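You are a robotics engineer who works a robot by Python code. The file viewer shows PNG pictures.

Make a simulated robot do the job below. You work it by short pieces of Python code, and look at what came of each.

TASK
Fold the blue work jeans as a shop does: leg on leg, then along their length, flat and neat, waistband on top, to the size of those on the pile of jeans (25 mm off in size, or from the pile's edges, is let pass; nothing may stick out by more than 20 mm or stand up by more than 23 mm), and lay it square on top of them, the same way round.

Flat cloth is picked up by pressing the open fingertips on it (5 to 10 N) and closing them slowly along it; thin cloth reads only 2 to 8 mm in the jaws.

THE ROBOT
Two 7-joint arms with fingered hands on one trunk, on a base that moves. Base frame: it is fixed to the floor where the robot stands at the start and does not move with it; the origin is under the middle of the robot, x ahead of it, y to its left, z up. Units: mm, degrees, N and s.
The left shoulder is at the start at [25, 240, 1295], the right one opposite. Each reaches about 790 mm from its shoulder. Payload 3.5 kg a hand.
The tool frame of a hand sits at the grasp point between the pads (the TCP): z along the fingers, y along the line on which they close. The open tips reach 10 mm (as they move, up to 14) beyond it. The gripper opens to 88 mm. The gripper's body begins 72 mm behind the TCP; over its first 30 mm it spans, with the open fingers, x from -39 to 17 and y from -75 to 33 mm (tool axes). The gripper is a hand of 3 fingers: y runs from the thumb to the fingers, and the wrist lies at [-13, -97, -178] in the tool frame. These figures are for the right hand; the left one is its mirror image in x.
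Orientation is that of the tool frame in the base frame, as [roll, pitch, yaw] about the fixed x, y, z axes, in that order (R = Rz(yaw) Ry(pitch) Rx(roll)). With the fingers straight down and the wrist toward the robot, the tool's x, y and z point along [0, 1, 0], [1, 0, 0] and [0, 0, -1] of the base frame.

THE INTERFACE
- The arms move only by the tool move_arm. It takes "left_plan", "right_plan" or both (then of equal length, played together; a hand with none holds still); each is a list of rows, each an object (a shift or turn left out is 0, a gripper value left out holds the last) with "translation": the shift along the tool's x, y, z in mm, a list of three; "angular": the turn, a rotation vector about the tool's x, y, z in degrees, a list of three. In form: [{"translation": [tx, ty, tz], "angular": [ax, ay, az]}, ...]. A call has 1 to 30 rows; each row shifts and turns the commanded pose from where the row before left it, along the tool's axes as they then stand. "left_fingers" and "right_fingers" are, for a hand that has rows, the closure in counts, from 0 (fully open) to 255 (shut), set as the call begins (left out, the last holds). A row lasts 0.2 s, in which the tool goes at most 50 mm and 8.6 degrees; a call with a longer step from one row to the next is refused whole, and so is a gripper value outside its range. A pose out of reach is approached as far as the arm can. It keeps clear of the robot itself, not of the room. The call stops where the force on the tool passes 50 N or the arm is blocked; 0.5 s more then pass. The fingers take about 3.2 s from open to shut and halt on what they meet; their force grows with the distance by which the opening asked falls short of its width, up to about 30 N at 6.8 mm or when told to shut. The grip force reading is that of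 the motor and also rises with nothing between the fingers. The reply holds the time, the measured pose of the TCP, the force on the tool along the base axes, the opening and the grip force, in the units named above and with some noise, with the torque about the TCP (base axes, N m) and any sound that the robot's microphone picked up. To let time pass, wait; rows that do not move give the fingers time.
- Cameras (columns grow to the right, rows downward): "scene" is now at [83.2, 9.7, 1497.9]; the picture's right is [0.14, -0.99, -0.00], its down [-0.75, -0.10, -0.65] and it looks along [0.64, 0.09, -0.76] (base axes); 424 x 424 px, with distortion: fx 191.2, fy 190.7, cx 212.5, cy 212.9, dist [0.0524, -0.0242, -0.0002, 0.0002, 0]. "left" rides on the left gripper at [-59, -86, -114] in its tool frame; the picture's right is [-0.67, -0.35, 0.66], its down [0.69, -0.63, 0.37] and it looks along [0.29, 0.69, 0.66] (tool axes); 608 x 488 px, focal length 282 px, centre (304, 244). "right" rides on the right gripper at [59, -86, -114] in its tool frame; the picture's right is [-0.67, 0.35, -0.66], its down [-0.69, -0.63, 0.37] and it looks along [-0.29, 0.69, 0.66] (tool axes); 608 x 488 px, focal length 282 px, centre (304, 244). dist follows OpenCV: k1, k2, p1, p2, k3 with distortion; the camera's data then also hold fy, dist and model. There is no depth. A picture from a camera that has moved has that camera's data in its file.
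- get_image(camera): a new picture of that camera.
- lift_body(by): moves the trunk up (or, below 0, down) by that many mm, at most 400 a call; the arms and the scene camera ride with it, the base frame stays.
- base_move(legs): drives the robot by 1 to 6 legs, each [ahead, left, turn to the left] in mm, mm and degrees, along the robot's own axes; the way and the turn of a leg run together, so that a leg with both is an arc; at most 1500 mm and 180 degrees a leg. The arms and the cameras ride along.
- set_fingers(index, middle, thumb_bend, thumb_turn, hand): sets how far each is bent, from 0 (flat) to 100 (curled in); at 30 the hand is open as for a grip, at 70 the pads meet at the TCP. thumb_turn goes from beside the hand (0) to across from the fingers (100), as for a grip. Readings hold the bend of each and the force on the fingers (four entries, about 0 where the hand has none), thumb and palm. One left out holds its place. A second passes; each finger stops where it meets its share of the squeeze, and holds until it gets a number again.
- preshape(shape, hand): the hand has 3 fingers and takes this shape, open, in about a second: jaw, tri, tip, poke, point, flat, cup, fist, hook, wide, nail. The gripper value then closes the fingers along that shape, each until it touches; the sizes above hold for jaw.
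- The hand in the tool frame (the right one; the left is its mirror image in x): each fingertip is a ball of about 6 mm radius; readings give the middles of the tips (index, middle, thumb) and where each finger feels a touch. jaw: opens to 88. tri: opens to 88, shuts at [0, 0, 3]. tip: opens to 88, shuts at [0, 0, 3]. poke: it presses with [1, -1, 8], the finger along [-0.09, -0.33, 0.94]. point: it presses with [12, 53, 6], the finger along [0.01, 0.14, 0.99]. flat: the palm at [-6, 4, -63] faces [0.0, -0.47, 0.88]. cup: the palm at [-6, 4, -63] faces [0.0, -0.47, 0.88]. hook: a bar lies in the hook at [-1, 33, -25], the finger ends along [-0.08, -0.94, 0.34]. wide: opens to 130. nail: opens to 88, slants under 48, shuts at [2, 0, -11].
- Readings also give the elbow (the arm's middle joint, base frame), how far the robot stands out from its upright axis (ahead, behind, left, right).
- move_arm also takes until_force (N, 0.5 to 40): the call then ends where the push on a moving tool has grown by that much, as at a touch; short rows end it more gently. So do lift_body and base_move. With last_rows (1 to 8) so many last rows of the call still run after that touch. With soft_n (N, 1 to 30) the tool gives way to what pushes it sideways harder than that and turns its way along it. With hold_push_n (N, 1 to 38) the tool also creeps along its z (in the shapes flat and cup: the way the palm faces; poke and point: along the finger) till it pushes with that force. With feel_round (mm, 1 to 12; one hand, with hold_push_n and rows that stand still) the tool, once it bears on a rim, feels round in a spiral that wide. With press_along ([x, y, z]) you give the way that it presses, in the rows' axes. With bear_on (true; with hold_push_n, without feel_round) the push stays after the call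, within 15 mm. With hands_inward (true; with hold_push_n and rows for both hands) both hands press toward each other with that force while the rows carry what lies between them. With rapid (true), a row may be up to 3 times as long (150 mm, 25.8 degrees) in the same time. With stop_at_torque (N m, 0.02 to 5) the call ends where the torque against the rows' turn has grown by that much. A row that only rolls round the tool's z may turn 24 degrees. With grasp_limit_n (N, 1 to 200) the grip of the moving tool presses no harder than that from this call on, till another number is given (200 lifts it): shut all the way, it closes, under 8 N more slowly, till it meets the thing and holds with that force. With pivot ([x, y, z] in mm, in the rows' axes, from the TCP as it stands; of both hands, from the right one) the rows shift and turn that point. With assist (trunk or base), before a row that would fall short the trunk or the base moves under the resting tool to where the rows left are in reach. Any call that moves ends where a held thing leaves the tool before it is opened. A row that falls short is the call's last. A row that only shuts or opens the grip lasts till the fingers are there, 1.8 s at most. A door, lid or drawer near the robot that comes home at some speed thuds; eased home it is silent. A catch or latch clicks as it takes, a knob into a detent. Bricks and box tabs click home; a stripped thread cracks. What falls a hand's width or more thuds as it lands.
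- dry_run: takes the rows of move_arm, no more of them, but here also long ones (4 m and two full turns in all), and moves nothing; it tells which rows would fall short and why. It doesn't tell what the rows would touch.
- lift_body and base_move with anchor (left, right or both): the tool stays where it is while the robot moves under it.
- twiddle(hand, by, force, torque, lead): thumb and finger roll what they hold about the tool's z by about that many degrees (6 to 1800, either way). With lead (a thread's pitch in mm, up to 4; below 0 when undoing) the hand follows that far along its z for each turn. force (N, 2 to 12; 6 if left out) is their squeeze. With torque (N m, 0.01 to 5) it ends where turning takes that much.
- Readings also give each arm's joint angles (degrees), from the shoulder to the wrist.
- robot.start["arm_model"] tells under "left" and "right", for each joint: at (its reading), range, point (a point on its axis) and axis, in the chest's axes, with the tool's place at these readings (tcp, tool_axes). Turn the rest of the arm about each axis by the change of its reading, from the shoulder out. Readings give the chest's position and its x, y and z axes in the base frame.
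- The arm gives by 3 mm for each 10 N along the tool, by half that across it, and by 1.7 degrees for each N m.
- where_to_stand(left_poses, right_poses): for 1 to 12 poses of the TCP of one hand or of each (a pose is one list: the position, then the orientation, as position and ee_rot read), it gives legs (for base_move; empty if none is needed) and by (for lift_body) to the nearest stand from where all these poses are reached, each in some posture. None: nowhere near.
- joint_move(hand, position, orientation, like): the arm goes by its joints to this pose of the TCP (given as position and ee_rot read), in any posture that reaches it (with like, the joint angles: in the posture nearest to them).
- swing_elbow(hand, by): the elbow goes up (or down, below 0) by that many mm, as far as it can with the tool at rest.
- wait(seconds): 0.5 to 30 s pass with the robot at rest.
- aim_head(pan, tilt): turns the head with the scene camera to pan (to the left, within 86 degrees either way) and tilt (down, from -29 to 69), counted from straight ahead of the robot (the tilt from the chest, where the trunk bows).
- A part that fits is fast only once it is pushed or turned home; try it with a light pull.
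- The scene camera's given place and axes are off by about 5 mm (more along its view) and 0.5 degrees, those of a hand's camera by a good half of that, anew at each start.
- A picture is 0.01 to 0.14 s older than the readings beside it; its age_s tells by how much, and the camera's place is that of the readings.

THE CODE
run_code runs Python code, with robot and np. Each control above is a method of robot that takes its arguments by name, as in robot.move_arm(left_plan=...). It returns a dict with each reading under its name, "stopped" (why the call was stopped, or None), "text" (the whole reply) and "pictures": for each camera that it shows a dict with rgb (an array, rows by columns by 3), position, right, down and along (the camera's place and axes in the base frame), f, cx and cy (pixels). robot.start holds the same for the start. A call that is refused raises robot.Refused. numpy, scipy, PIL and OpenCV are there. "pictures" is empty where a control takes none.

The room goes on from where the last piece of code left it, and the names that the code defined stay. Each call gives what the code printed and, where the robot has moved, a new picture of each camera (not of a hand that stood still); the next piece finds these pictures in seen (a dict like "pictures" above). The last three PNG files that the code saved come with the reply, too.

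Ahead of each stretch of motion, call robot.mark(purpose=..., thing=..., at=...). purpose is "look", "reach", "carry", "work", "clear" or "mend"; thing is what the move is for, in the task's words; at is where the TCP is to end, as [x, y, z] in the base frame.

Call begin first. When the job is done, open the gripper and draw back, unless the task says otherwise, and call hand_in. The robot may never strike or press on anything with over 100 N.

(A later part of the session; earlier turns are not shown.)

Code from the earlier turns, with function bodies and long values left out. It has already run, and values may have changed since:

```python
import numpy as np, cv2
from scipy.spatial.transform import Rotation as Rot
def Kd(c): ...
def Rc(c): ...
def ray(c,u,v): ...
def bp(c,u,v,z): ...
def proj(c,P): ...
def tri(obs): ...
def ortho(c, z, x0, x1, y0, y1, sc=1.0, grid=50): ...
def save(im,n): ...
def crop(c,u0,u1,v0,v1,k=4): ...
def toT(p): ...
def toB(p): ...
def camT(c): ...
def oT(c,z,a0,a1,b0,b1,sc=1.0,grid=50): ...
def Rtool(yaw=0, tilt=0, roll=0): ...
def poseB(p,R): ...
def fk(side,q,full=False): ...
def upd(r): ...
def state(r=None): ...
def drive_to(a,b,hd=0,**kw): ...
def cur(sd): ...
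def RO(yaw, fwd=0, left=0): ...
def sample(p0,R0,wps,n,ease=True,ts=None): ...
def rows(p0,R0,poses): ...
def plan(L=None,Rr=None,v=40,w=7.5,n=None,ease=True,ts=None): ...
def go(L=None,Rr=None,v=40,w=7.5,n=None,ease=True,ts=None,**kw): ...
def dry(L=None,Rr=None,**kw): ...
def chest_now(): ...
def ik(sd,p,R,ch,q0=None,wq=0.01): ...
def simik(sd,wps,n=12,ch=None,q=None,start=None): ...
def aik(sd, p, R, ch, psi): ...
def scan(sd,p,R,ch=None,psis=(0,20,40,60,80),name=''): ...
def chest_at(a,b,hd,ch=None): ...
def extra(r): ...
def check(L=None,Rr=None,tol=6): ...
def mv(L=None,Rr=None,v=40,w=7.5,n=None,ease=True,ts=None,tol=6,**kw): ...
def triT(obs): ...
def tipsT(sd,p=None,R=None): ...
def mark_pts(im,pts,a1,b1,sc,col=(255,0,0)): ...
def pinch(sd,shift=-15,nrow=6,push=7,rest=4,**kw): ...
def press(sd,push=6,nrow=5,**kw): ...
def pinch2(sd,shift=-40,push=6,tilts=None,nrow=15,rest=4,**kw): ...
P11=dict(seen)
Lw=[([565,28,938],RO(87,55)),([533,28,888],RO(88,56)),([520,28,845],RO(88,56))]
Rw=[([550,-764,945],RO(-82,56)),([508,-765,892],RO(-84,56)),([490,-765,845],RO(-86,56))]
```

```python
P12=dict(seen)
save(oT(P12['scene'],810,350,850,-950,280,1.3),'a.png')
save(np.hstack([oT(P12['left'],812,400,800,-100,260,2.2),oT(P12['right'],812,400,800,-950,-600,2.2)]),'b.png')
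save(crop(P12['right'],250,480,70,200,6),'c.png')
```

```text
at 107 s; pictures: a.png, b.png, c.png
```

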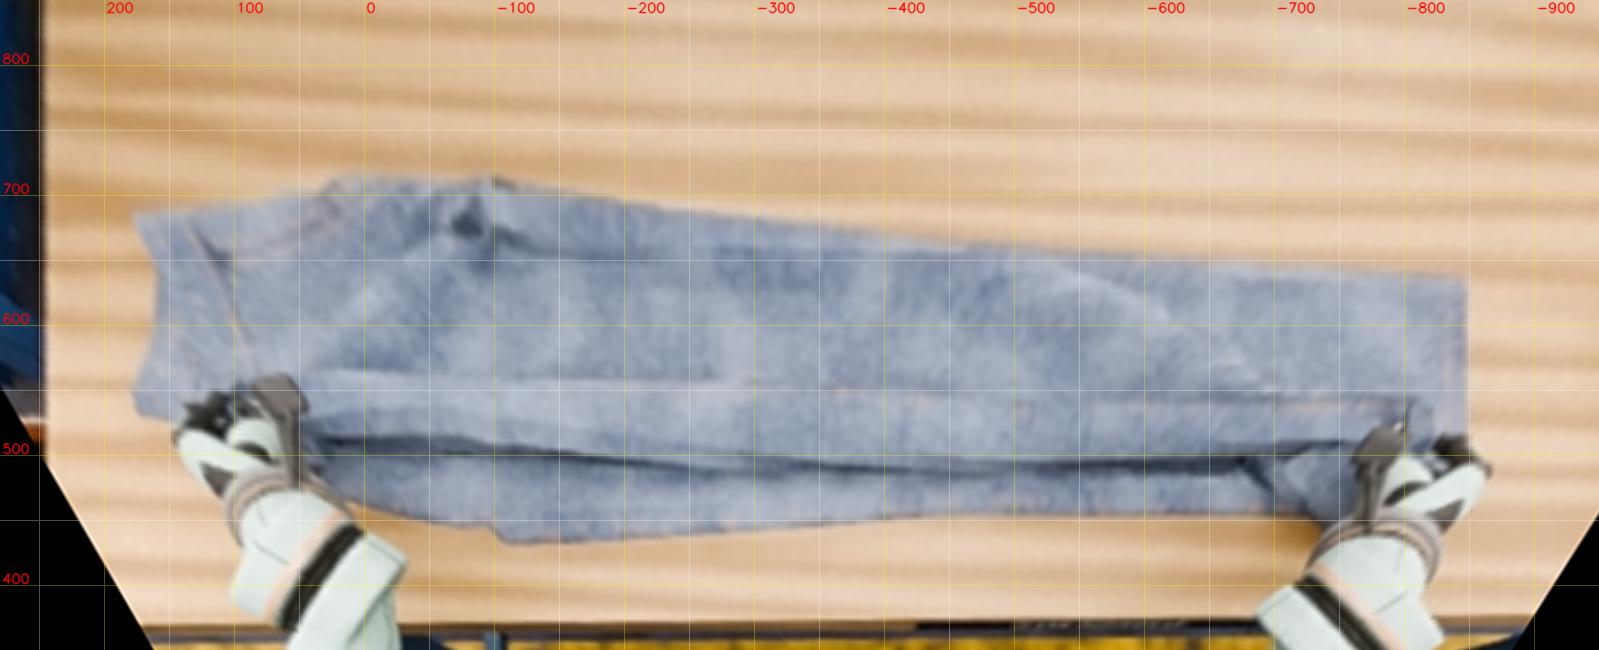

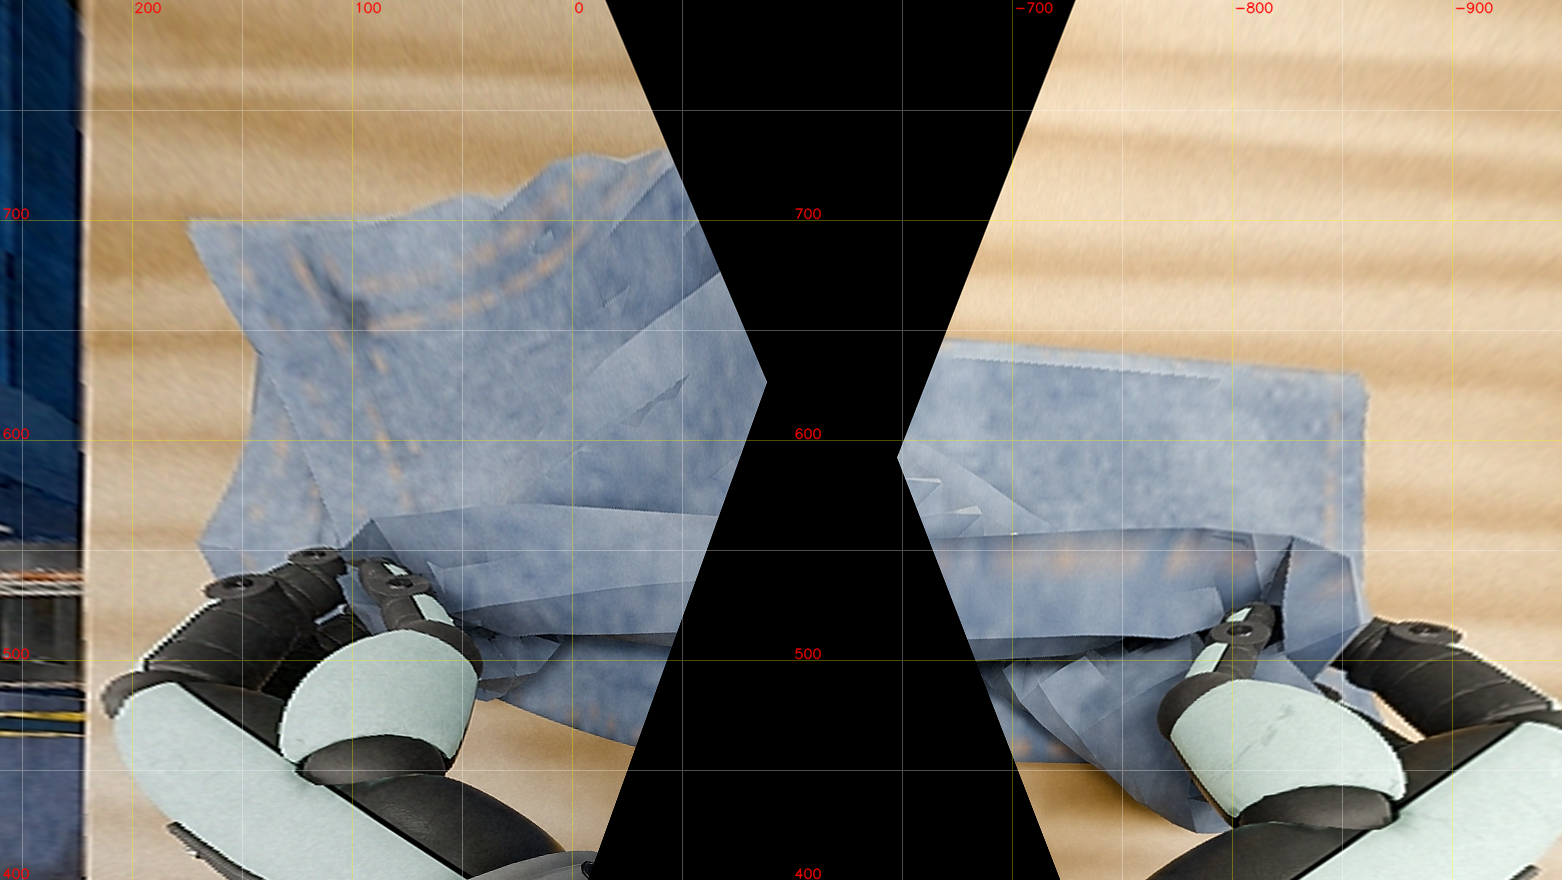

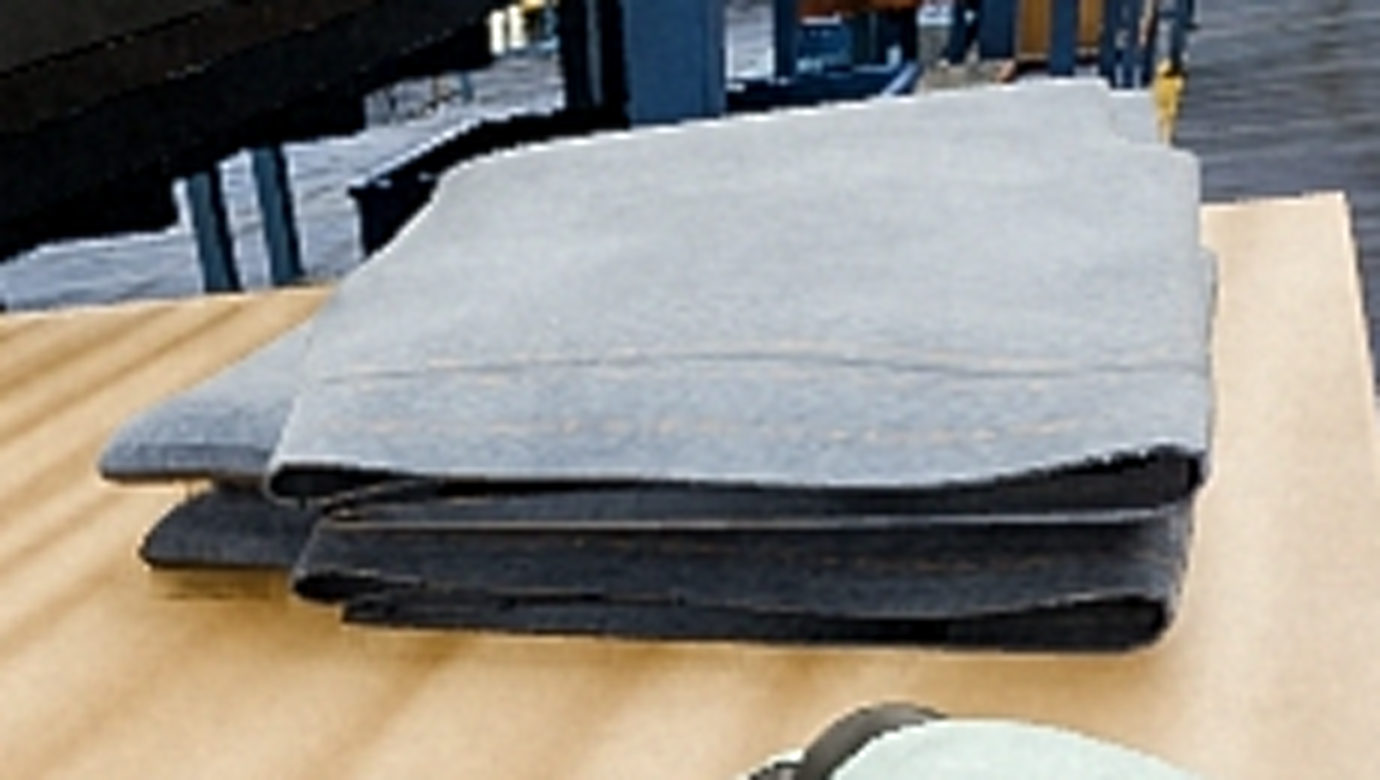

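```python
for t in (90,110,125):
    scan('right',[690,-725,1005],RO(-80,t),None,(0,20),f't{t}')
    scan('right',[500,-760,925],RO(-80,t),None,(0,20),f't{t}')
    scan('left',[540,28,935],RO(80,t),None,(0,20),f't{t}')
```

```text
t90 right [690, -725, 1005]
   psi 0 (array([ 34,   5,  14, 100, -41, -46, 136]), 28, array([ 255, -606,  847]))
   psi 20 (array([ 32,  20,   0, 100, -34, -60, 154]), 17, array([ 252, -675,  859]))
t90 right [500, -760, 925]
   psi 0 (array([ -3,  -4,  17, 127, -39, -28, 131]), 17, array([  63, -576,  809]))
   psi 20 (array([ -6,  13,   6, 127, -45, -45, 157]), 14, array([  44, -660,  820]))
t90 left [540, 28, 935]
   psi 0 (array([  2,  -2,  12, 125, -46, -37, 140]), 18, array([  96, -114,  806]))
   psi 20 (array([  0,  15,   2, 125, -45, -55, 160]), 11, array([ 90, -30, 818]))
t110 right [690, -725, 1005]
   psi 0 (array([  34,    5,   13,   88,  -88,  -37, -170]), 1, array([ 255, -605,  846]))
   psi 20 (array([  32,   18,   -1,   88,  -69,  -53, -166]), 5, array([ 253, -666,  856]))
t110 right [500, -760, 925]
   psi 0 (array([  -1,   -3,   16,  114, -112,  -27, -146]), 19, array([  70, -580,  808]))
   psi 20 (array([  -4,   13,    3,  113,  -87,  -46, -151]), 20, array([  56, -658,  817]))
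t110 left [540, 28, 935]
   psi 0 (array([   3,   -2,   12,  112, -101,  -34, -156]), 15, array([ 102, -113,  806]))
   psi 20 (array([   1,   14,    0,  112,  -80,  -54, -157]), 15, array([ 98, -35, 816]))
t125 right [690, -725, 1005]
   psi 0 (array([  38,    6,   14,   74, -114,  -50, -129]), 28, array([ 275, -606,  859]))
   psi 20 (array([  37,   17,   -2,   74,  -90,  -63, -133]), 39, array([ 274, -656,  867]))
t125 right [500, -760, 925]
   psi 0 (array([   3,   -2,   15,  102, -128,  -46, -112]), 21, array([  94, -588,  806]))
   psi 20 (array([   1,   13,    2,  102, -102,  -60, -121]), 36, array([  84, -659,  814]))
t125 left [540, 28, 935]
   psi 0 (array([   7,   -1,   12,  100, -120,  -50, -121]), 22, array([ 127, -109,  806]))
   psi 20 (array([   6,   14,   -1,  100,  -96,  -65, -127]), 37, array([125, -38, 815]))
at 107 s; pictures: none, as the robot has not moved
```

```python
robot.mark(purpose='mend',thing='hem of the upper leg',at=list(toB([690,-728,1005])))
Rw=[([530,-752,930],RO(-82,65)),([610,-740,990],RO(-78,78)),([690,-726,1005],RO(-75,84))]
simik('right',Rw,4)
r=mv(None,Rw,v=30)
```

```text
right [ 517. -755.  912.] [  4.  31.   1. 133.   3. -91. 146.] 0.3 [ 103. -745.  848.]
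right [ 560. -747.  961.] [ 12.  32.  -0. 129.  -1. -88. 147.] 0.3 [ 150. -748.  853.]
right [ 617. -739.  992.] [ 22.  34.  -4. 119. -10. -81. 152.] 0.7 [ 200. -747.  865.]
right [ 690. -726. 1005.] [ 34.  33. -10. 102. -21. -73. 158.] 1.0 [ 258. -733.  885.]
left T [519.   27.8 845.1] y [0.02 1.   0.04] z [ 0.83  0.   -0.56] F [-0.8 -0.9  1.7] open 15.0 grip 30.2 q [1.0, 19.1, 0.4, 129.4, -3.1, -90.7, 142.9] elb [101. -11. 823.]
right T [ 691.1 -725.6 1004.2] y [ 0.02 -0.97  0.26] z [ 0.99 -0.   -0.11] F [-0.2  1.1 -1.4] open 6.6 grip 29.9 q [32.9, 27.6, -5.4, 102.3, -24.4, -68.8, 151.8] elb [ 257. -712.  871.]
t 109.9 base T [  49.  -349.5] -1.1 chest T [  73.7 -349.4 1114.2] chest z ax [ 0.183 -0.004  0.983] out [670.0, 260.0, 440.0, 430.0] trunk [-193.0, 261.0] stopped None
at 110 s; pictures: scene, right
```

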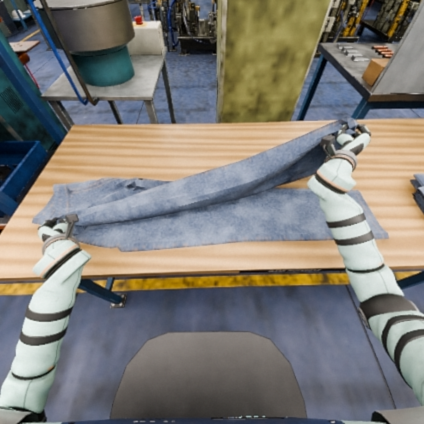

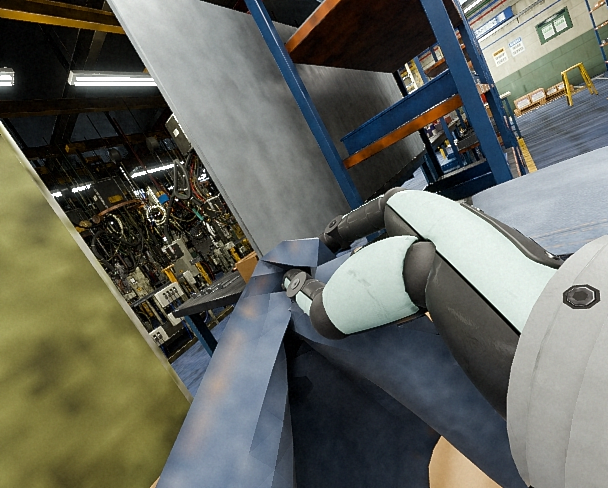

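```python
P13=dict(seen)
save((255*(crop(P13['scene'],170,410,100,260,6)/255.)**0.8).astype(np.uint8),'a.png')
save((255*(crop(P13['right'],150,608,220,488,3)/255.)**0.6).astype(np.uint8),'b.png')
print(camT(P13['right'])['position'])
```

```text
[ 581.37594569 -627.35809533 1049.3       ]
at 110 s; pictures: a.png, b.png
```

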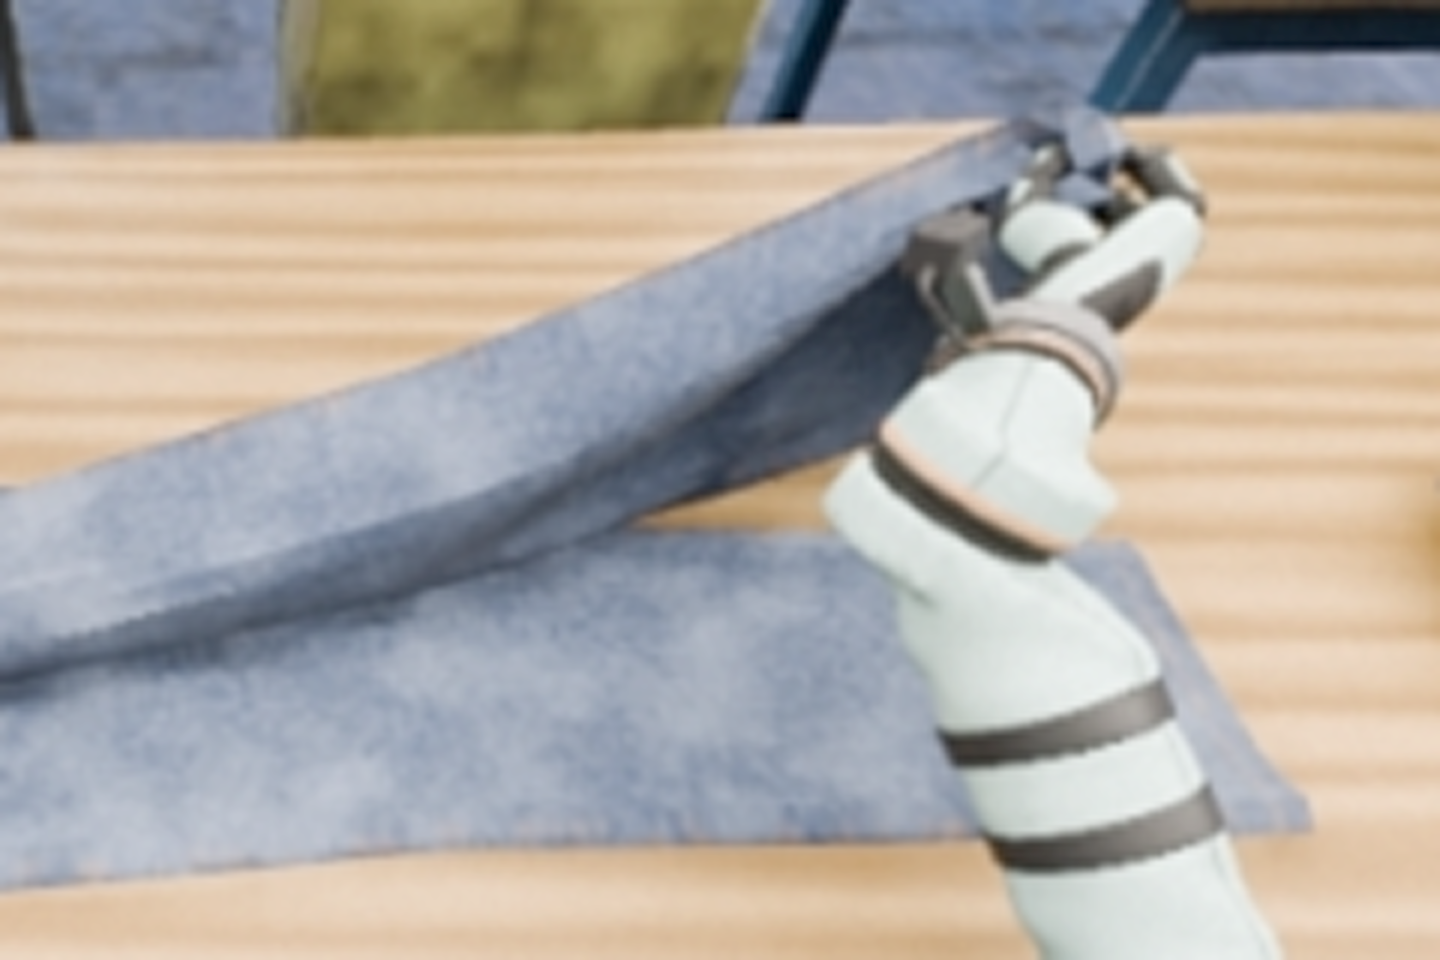

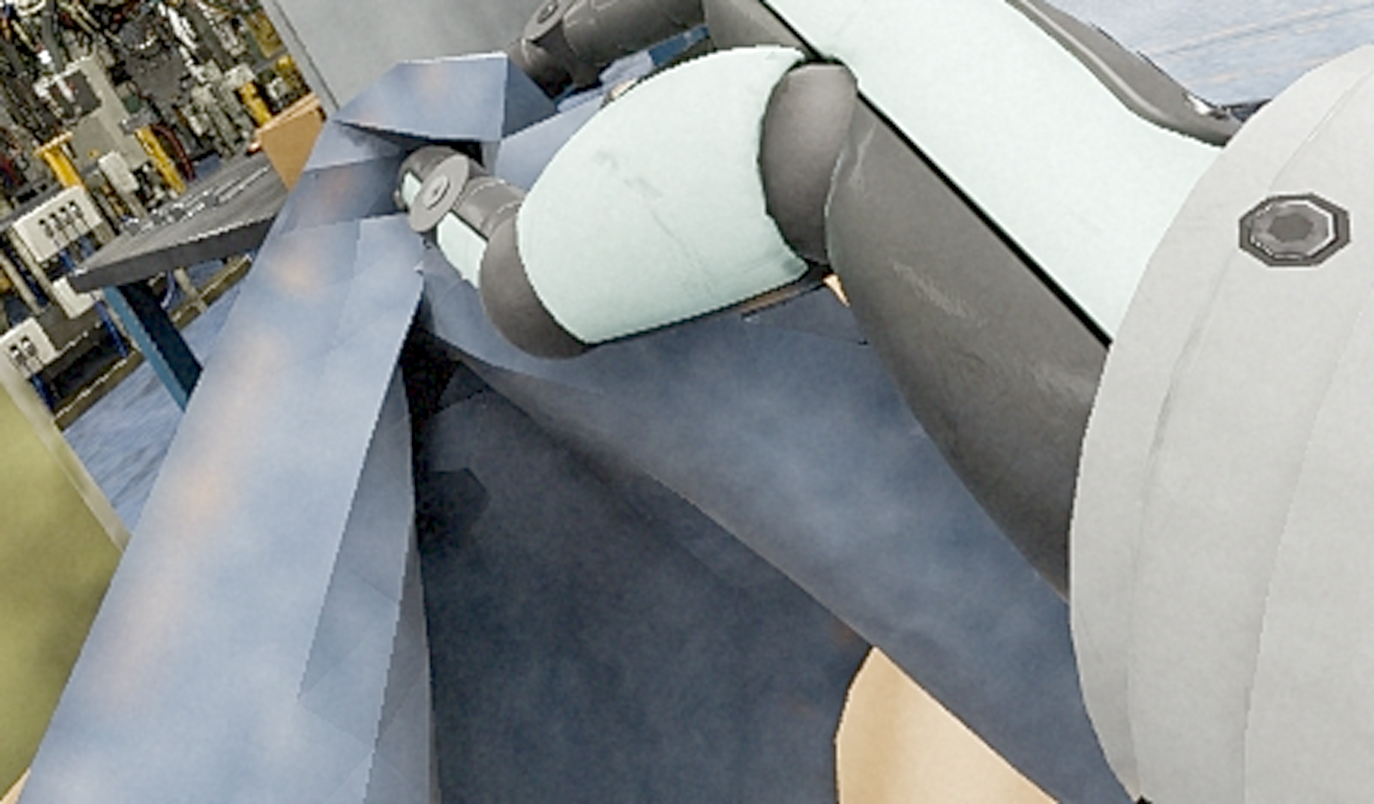

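```python
def RZ(d): return Rot.from_euler('z',d,degrees=True).as_matrix()
print([np.round(bp(camT(P13['right']),525,487,z)) for z in (900,850,820)])
Rh=RZ(60)@RO(-85,84)
Rw=[([735,-716,1005],Rh)]
simik('right',Rw,4)
scan('right',[490,-765,850],RZ(60)@RO(-88,65),None,(0,30,50),'end')
r=mv(None,Rw,v=30)
```

```text
[array([ 620., -718.,  900.]), array([ 632., -748.,  850.]), array([ 640., -766.,  820.])]
right [ 702. -723. 1004.] [ 31.  38.  -6. 102. -11. -54. 149.] 0.8 [ 246. -760.  896.]
right [ 713. -721. 1005.] [ 32.  51. -11.  97.   1. -36. 146.] 1.0 [ 240. -806.  939.]
right [ 724. -718. 1005.] [ 38.  63. -23.  87.   7. -12. 146.] 1.6 [ 248. -836.  995.]
right [ 735. -716. 1005.] [ 50.  68. -40.  72.  -0.  17. 150.] 2.5 [ 276. -837. 1039.]
end right [490, -765, 850]
   psi 0 (array([ 15,   8,  54, 106,  97, -99,  43]), 30, array([ 153, -650,  816]))
   psi 30 (array([  0,  24,  35, 106, 100, -69,  39]), 38, array([  77, -728,  841]))
   psi 50 (array([ -7,  38,  24, 105, 104, -50,  34]), 38, array([  47, -783,  883]))
left T [518.8  27.2 845.5] y [0.02 1.   0.04] z [ 0.83  0.   -0.56] F [-1.2 -1.6  2. ] open 15.0 grip 29.8 q [0.9, 19.1, 0.3, 129.3, -3.2, -90.6, 142.9] elb [101. -11. 823.]
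right T [ 734.9 -717.2 1005.2] y [ 0.87 -0.49  0.08] z [ 0.5   0.86 -0.1 ] F [-1.5  0.4 -1.6] open 6.6 grip 30.1 q [53.9, 70.5, -48.0, 71.6, 14.9, 18.6, 138.8] elb [ 278. -840. 1055.]
t 113.7 base T [  49.  -349.5] -1.1 chest T [  73.3 -350.2 1114.8] chest z ax [ 0.182 -0.005  0.983] out [720.0, 260.0, 440.0, 550.0] trunk [-193.0, 261.0] stopped None
at 114 s; pictures: scene, right
```

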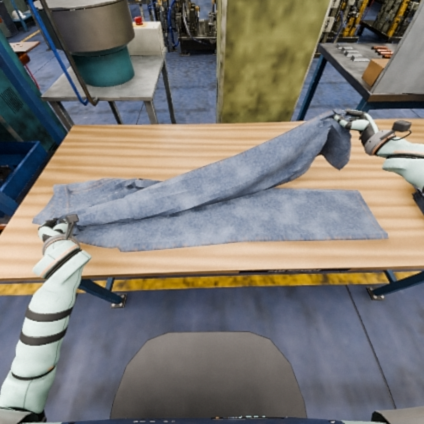

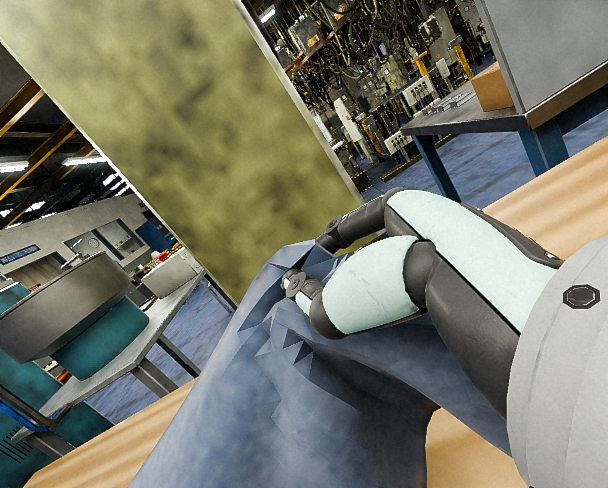

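```python
P14=dict(seen)
save((255*(crop(P14['scene'],170,410,90,260,6)/255.)**0.8).astype(np.uint8),'a.png')
def Rh(y,t): return RZ(y)@RO(-87,t)
Rw=[([680,-730,985],Rh(58,84)),([620,-742,968],Rh(54,82)),([560,-754,935],Rh(48,78)),([512,-762,890],Rh(42,72)),([490,-765,852],Rh(38,66))]
simik('right',Rw,10)
dry(None,Rw,v=20)
```

```text
right [ 703. -725.  993.] [ 44.  73. -40.  79.  18.  15. 136.] 1.1 [ 249. -855. 1045.]
right [ 672. -732.  983.] [ 33.  74. -31.  87.  20.  11. 134.] 1.2 [ 215. -866. 1036.]
right [ 641. -738.  974.] [ 22.  74. -20.  94.  21.   7. 133.] 1.1 [ 181. -873. 1025.]
right [ 611. -744.  965.] [ 11.  73. -10. 100.  20.   2. 132.] 0.9 [ 148. -875. 1014.]
right [ 585. -749.  951.] [  3.  70.  -3. 105.  19.  -2. 131.] 0.7 [ 117. -873. 1002.]
right [ 560. -754.  935.] [ -4.  67.   2. 110.  18.  -6. 130.] 0.5 [  89. -868.  989.]
right [ 538. -758.  917.] [-10.  64.   6. 113.  16.  -9. 130.] 0.4 [  64. -861.  980.]
right [ 518. -761.  897.] [-14.  60.   7. 116.  14. -13. 129.] 0.3 [  42. -851.  970.]
right [ 502. -763.  875.] [-17.  57.   8. 118.  12. -17. 128.] 0.2 [  27. -842.  961.]
right [ 490. -765.  852.] [-18.  54.   7. 119.  11. -21. 127.] 0.2 [  16. -833.  952.]
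20 rows: every row is in reach
right fingertips at the last pose, as now bent (base frame): [[640.0, -662.0, 855.0], [617.0, -653.0, 844.0], [629.0, -659.0, 859.0]]
at 114 s; pictures: scene, a.png
```

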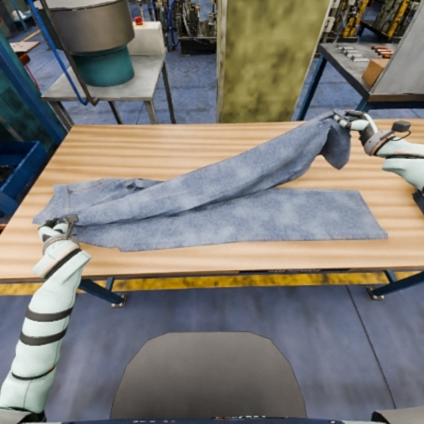

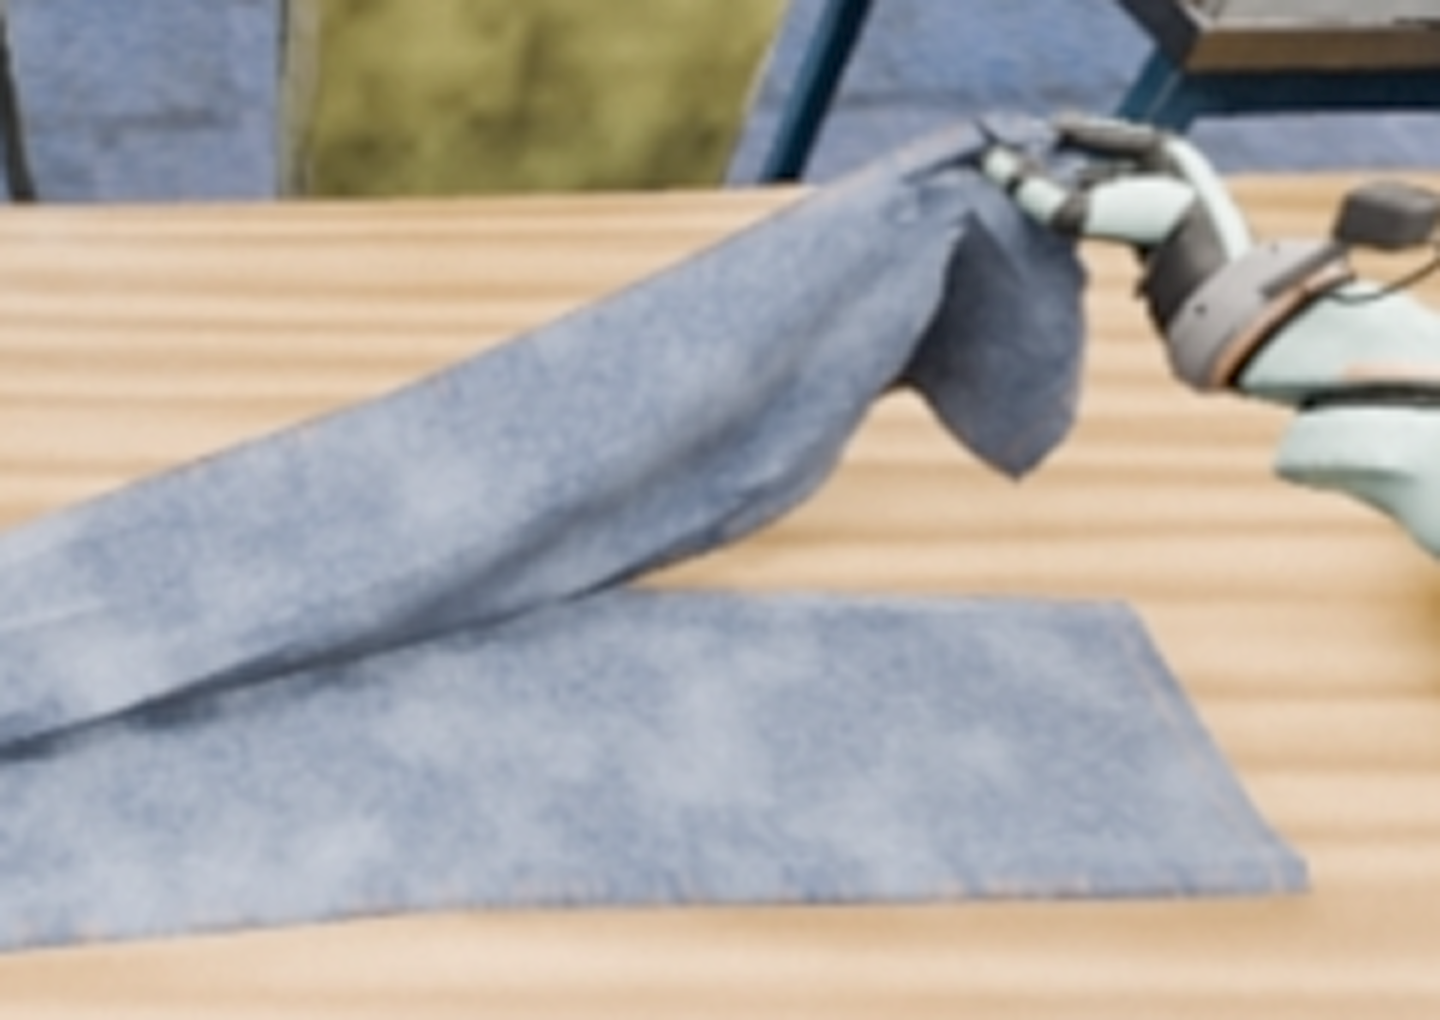

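```python
print([np.round(bp(camT(P14['scene']),170+1020/6,90+478/6,z)) for z in (805,825,845)])
Rw=[([685,-730,982],Rh(58,84)),([625,-742,962],Rh(54,82)),([565,-754,932],Rh(48,78)),([515,-762,890],Rh(42,72)),([488,-766,852],Rh(38,66))]
r=mv(None,Rw,v=20)
P15=dict(seen)
```

```text
[array([ 739., -833.,  805.]), array([ 718., -814.,  825.]), array([ 697., -795.,  845.])]
left T [518.6  27.2 845.6] y [0.02 1.   0.04] z [ 0.83  0.   -0.56] F [-1.1 -2.9  2.2] open 15.0 grip 30.2 q [1.2, 19.1, 0.3, 129.2, -3.1, -90.7, 142.9] elb [102. -11. 823.]
right T [ 487.7 -764.2  852.4] y [ 0.63 -0.77  0.04] z [ 0.72  0.56 -0.41] F [ 0.8 -0.5 -0.5] open 6.7 grip 30.0 q [-18.8, 54.2, 7.5, 119.7, 12.0, -21.4, 126.6] elb [  12. -834.  952.]
t 119.1 base T [  49.  -349.5] -1.1 chest T [  72.  -350.4 1114.4] chest z ax [ 0.181 -0.005  0.983] out [480.0, 260.0, 440.0, 560.0] trunk [-193.0, 261.0] stopped None
at 119 s; pictures: scene, right
```

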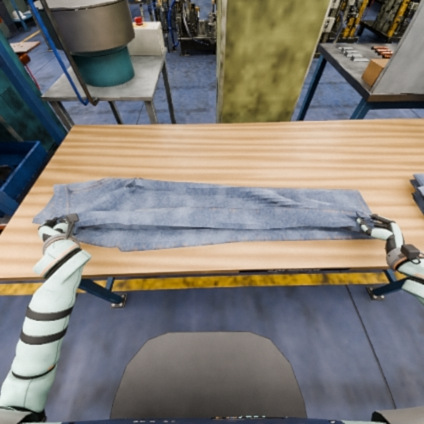

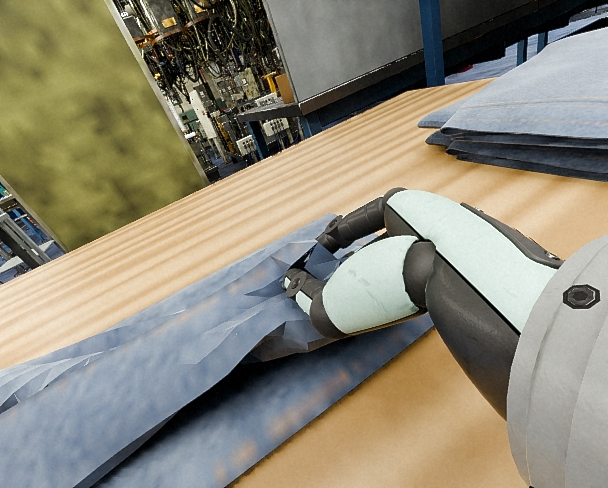

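```python
P15=dict(seen)
save(oT(P15['scene'],810,350,850,-950,280,1.3),'a.png')
save((255*(crop(P15['scene'],220,420,160,270,7)/255.)**0.9).astype(np.uint8),'b.png')
```

```text
at 119 s; pictures: a.png, b.png
```

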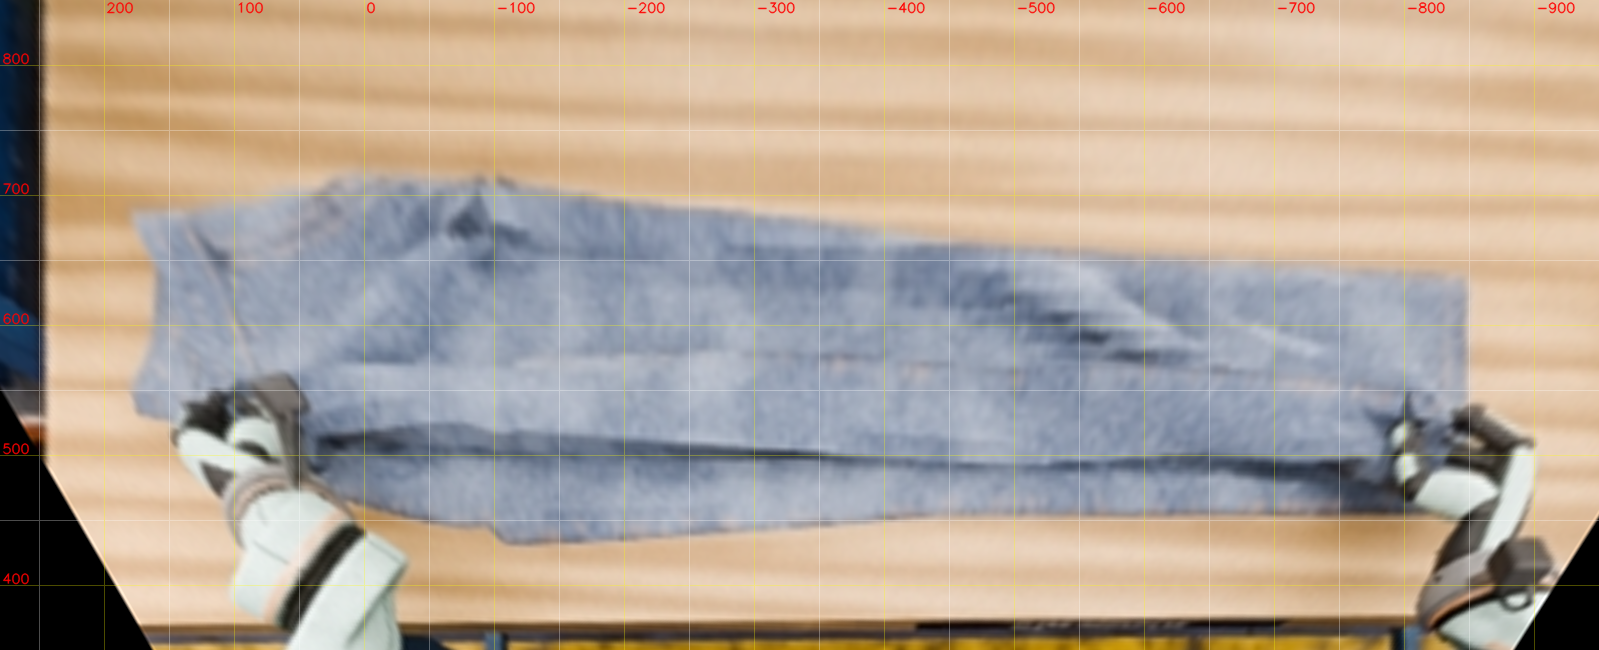

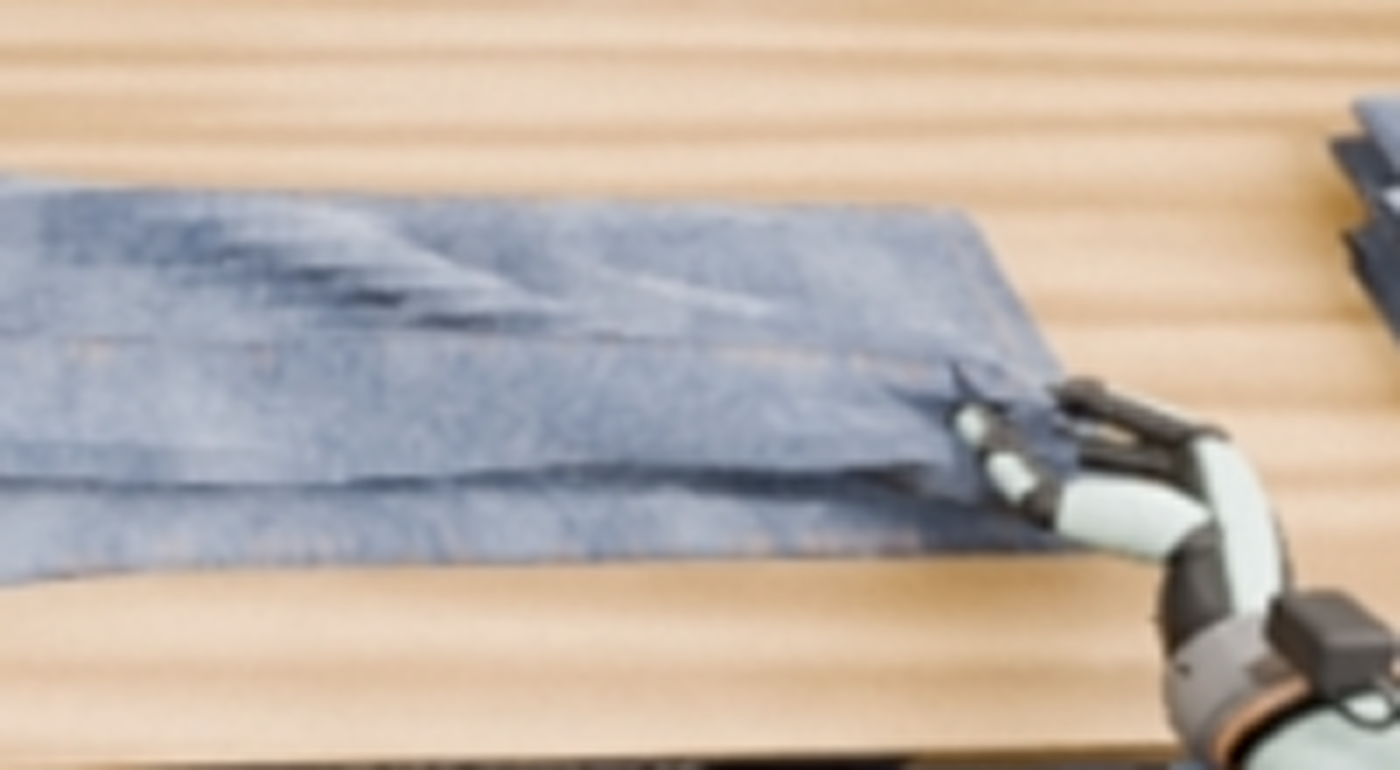

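```python
robot.mark(purpose='clear',thing='upper leg of the jeans',at=list(toB([470,-790,930])))
pl,Rl=cur('left'); pr,Rr_=cur('right')
Lw=[(pl+[0,4,-3],Rl),(pl+[-10,12,20],Rl),([505,60,925],RO(75,35))]
Rw=[(pr+[0,-4,-6],Rr_),(pr+[-12,-18,14],Rr_),([490,-810,925],RO(-45,35))]
simik('left',Lw,3); simik('right',Rw,3)
r=mv(Lw,Rw,n=18,ts=[0,0.35,0.55,1],ease=False,left_fingers=0,right_fingers=0)
```

```text
left [507.  45. 881.] [  3.  21.   6. 135.   8. -99. 136.] 0.8 [112.   0. 827.]
left [505.  55. 910.] [   9.   22.   12.  137.   22. -114.  126.] 1.2 [148.   6. 830.]
left [505.  60. 925.] [  16.   22.   16.  137.   32. -127.  119.] 1.0 [183.   3. 835.]
right [ 476. -792.  886.] [-25.  62.  15. 124.  17. -30. 128.] 0.7 [   7. -856.  999.]
right [ 479. -805.  914.] [-25.  72.  18. 130.  23. -51. 129.] 1.1 [  29. -875. 1039.]
right [ 490. -810.  925.] [-16.  79.  11. 132.  29. -73. 129.] 1.6 [  72. -887. 1058.]
left T [506.4  63.1 922.6] y [0.21 0.97 0.14] z [ 0.57  0.   -0.82] F [ 0.1 -0.6  0.8] open 88.0 grip 0.0 q [15.7, 22.0, 17.0, 136.4, 32.2, -126.6, 118.9] elb [183.   3. 835.]
right T [ 489.8 -810.   924.7] y [ 0.58 -0.71  0.41] z [ 0.58  0.   -0.82] F [-0.  -0.1  0.3] open 86.4 grip 0.1 q [-15.8, 78.7, 11.2, 133.0, 29.0, -73.4, 129.2] elb [  71. -887. 1058.]
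t 124.0 base T [  49.  -349.5] -1.1 chest T [  72.1 -350.1 1114.9] chest z ax [ 0.181 -0.005  0.984] out [500.0, 260.0, 490.0, 610.0] trunk [-193.0, 261.0] stopped None
at 124 s; pictures: scene, right, left
```

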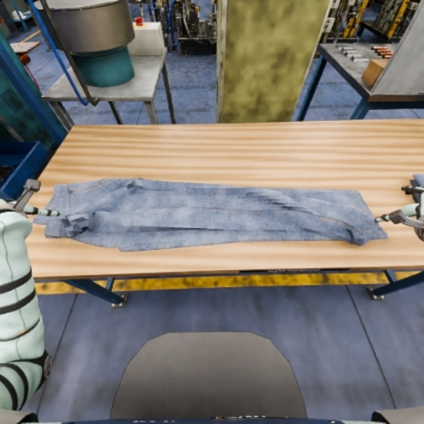

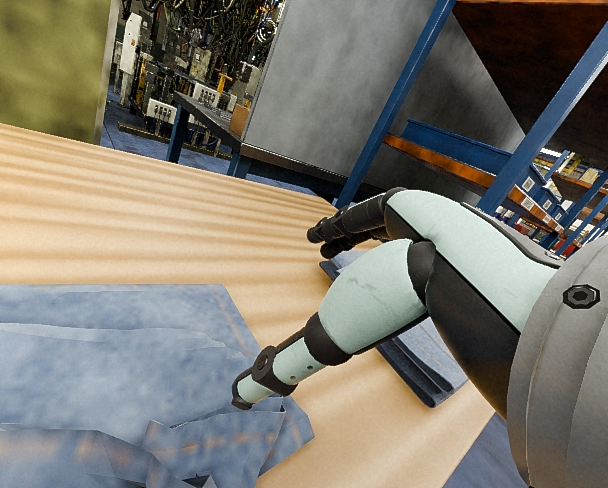

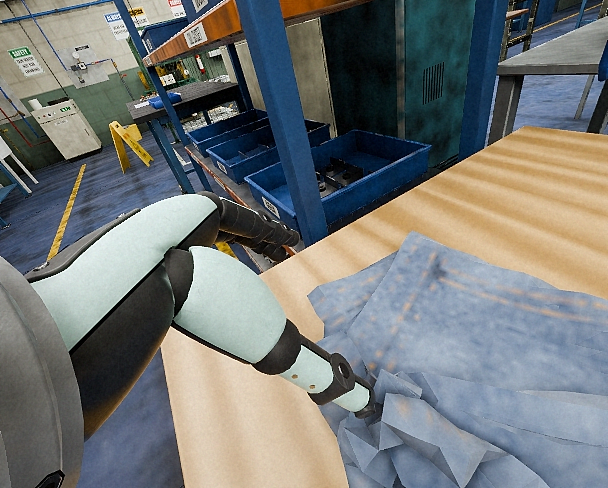

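```python
P16=dict(seen)
def enh(im,g=1.0,lo=30,hi=220): return (255*np.clip((im.astype(float)-lo)/(hi-lo),0,1)**g).astype(np.uint8)
save(enh(oT(P16['scene'],810,350,780,-950,280,1.3)),'a.png')
save(enh(np.hstack([oT(P16['left'],812,400,780,-120,260,2.2),oT(P16['right'],812,400,780,-950,-600,2.2)])),'b.png')
save(enh(np.vstack([crop(P16['scene'],20,220,160,270,7),crop(P16['scene'],210,410,160,270,7)])),'c.png')
```

```text
at 124 s; pictures: a.png, b.png, c.png
```

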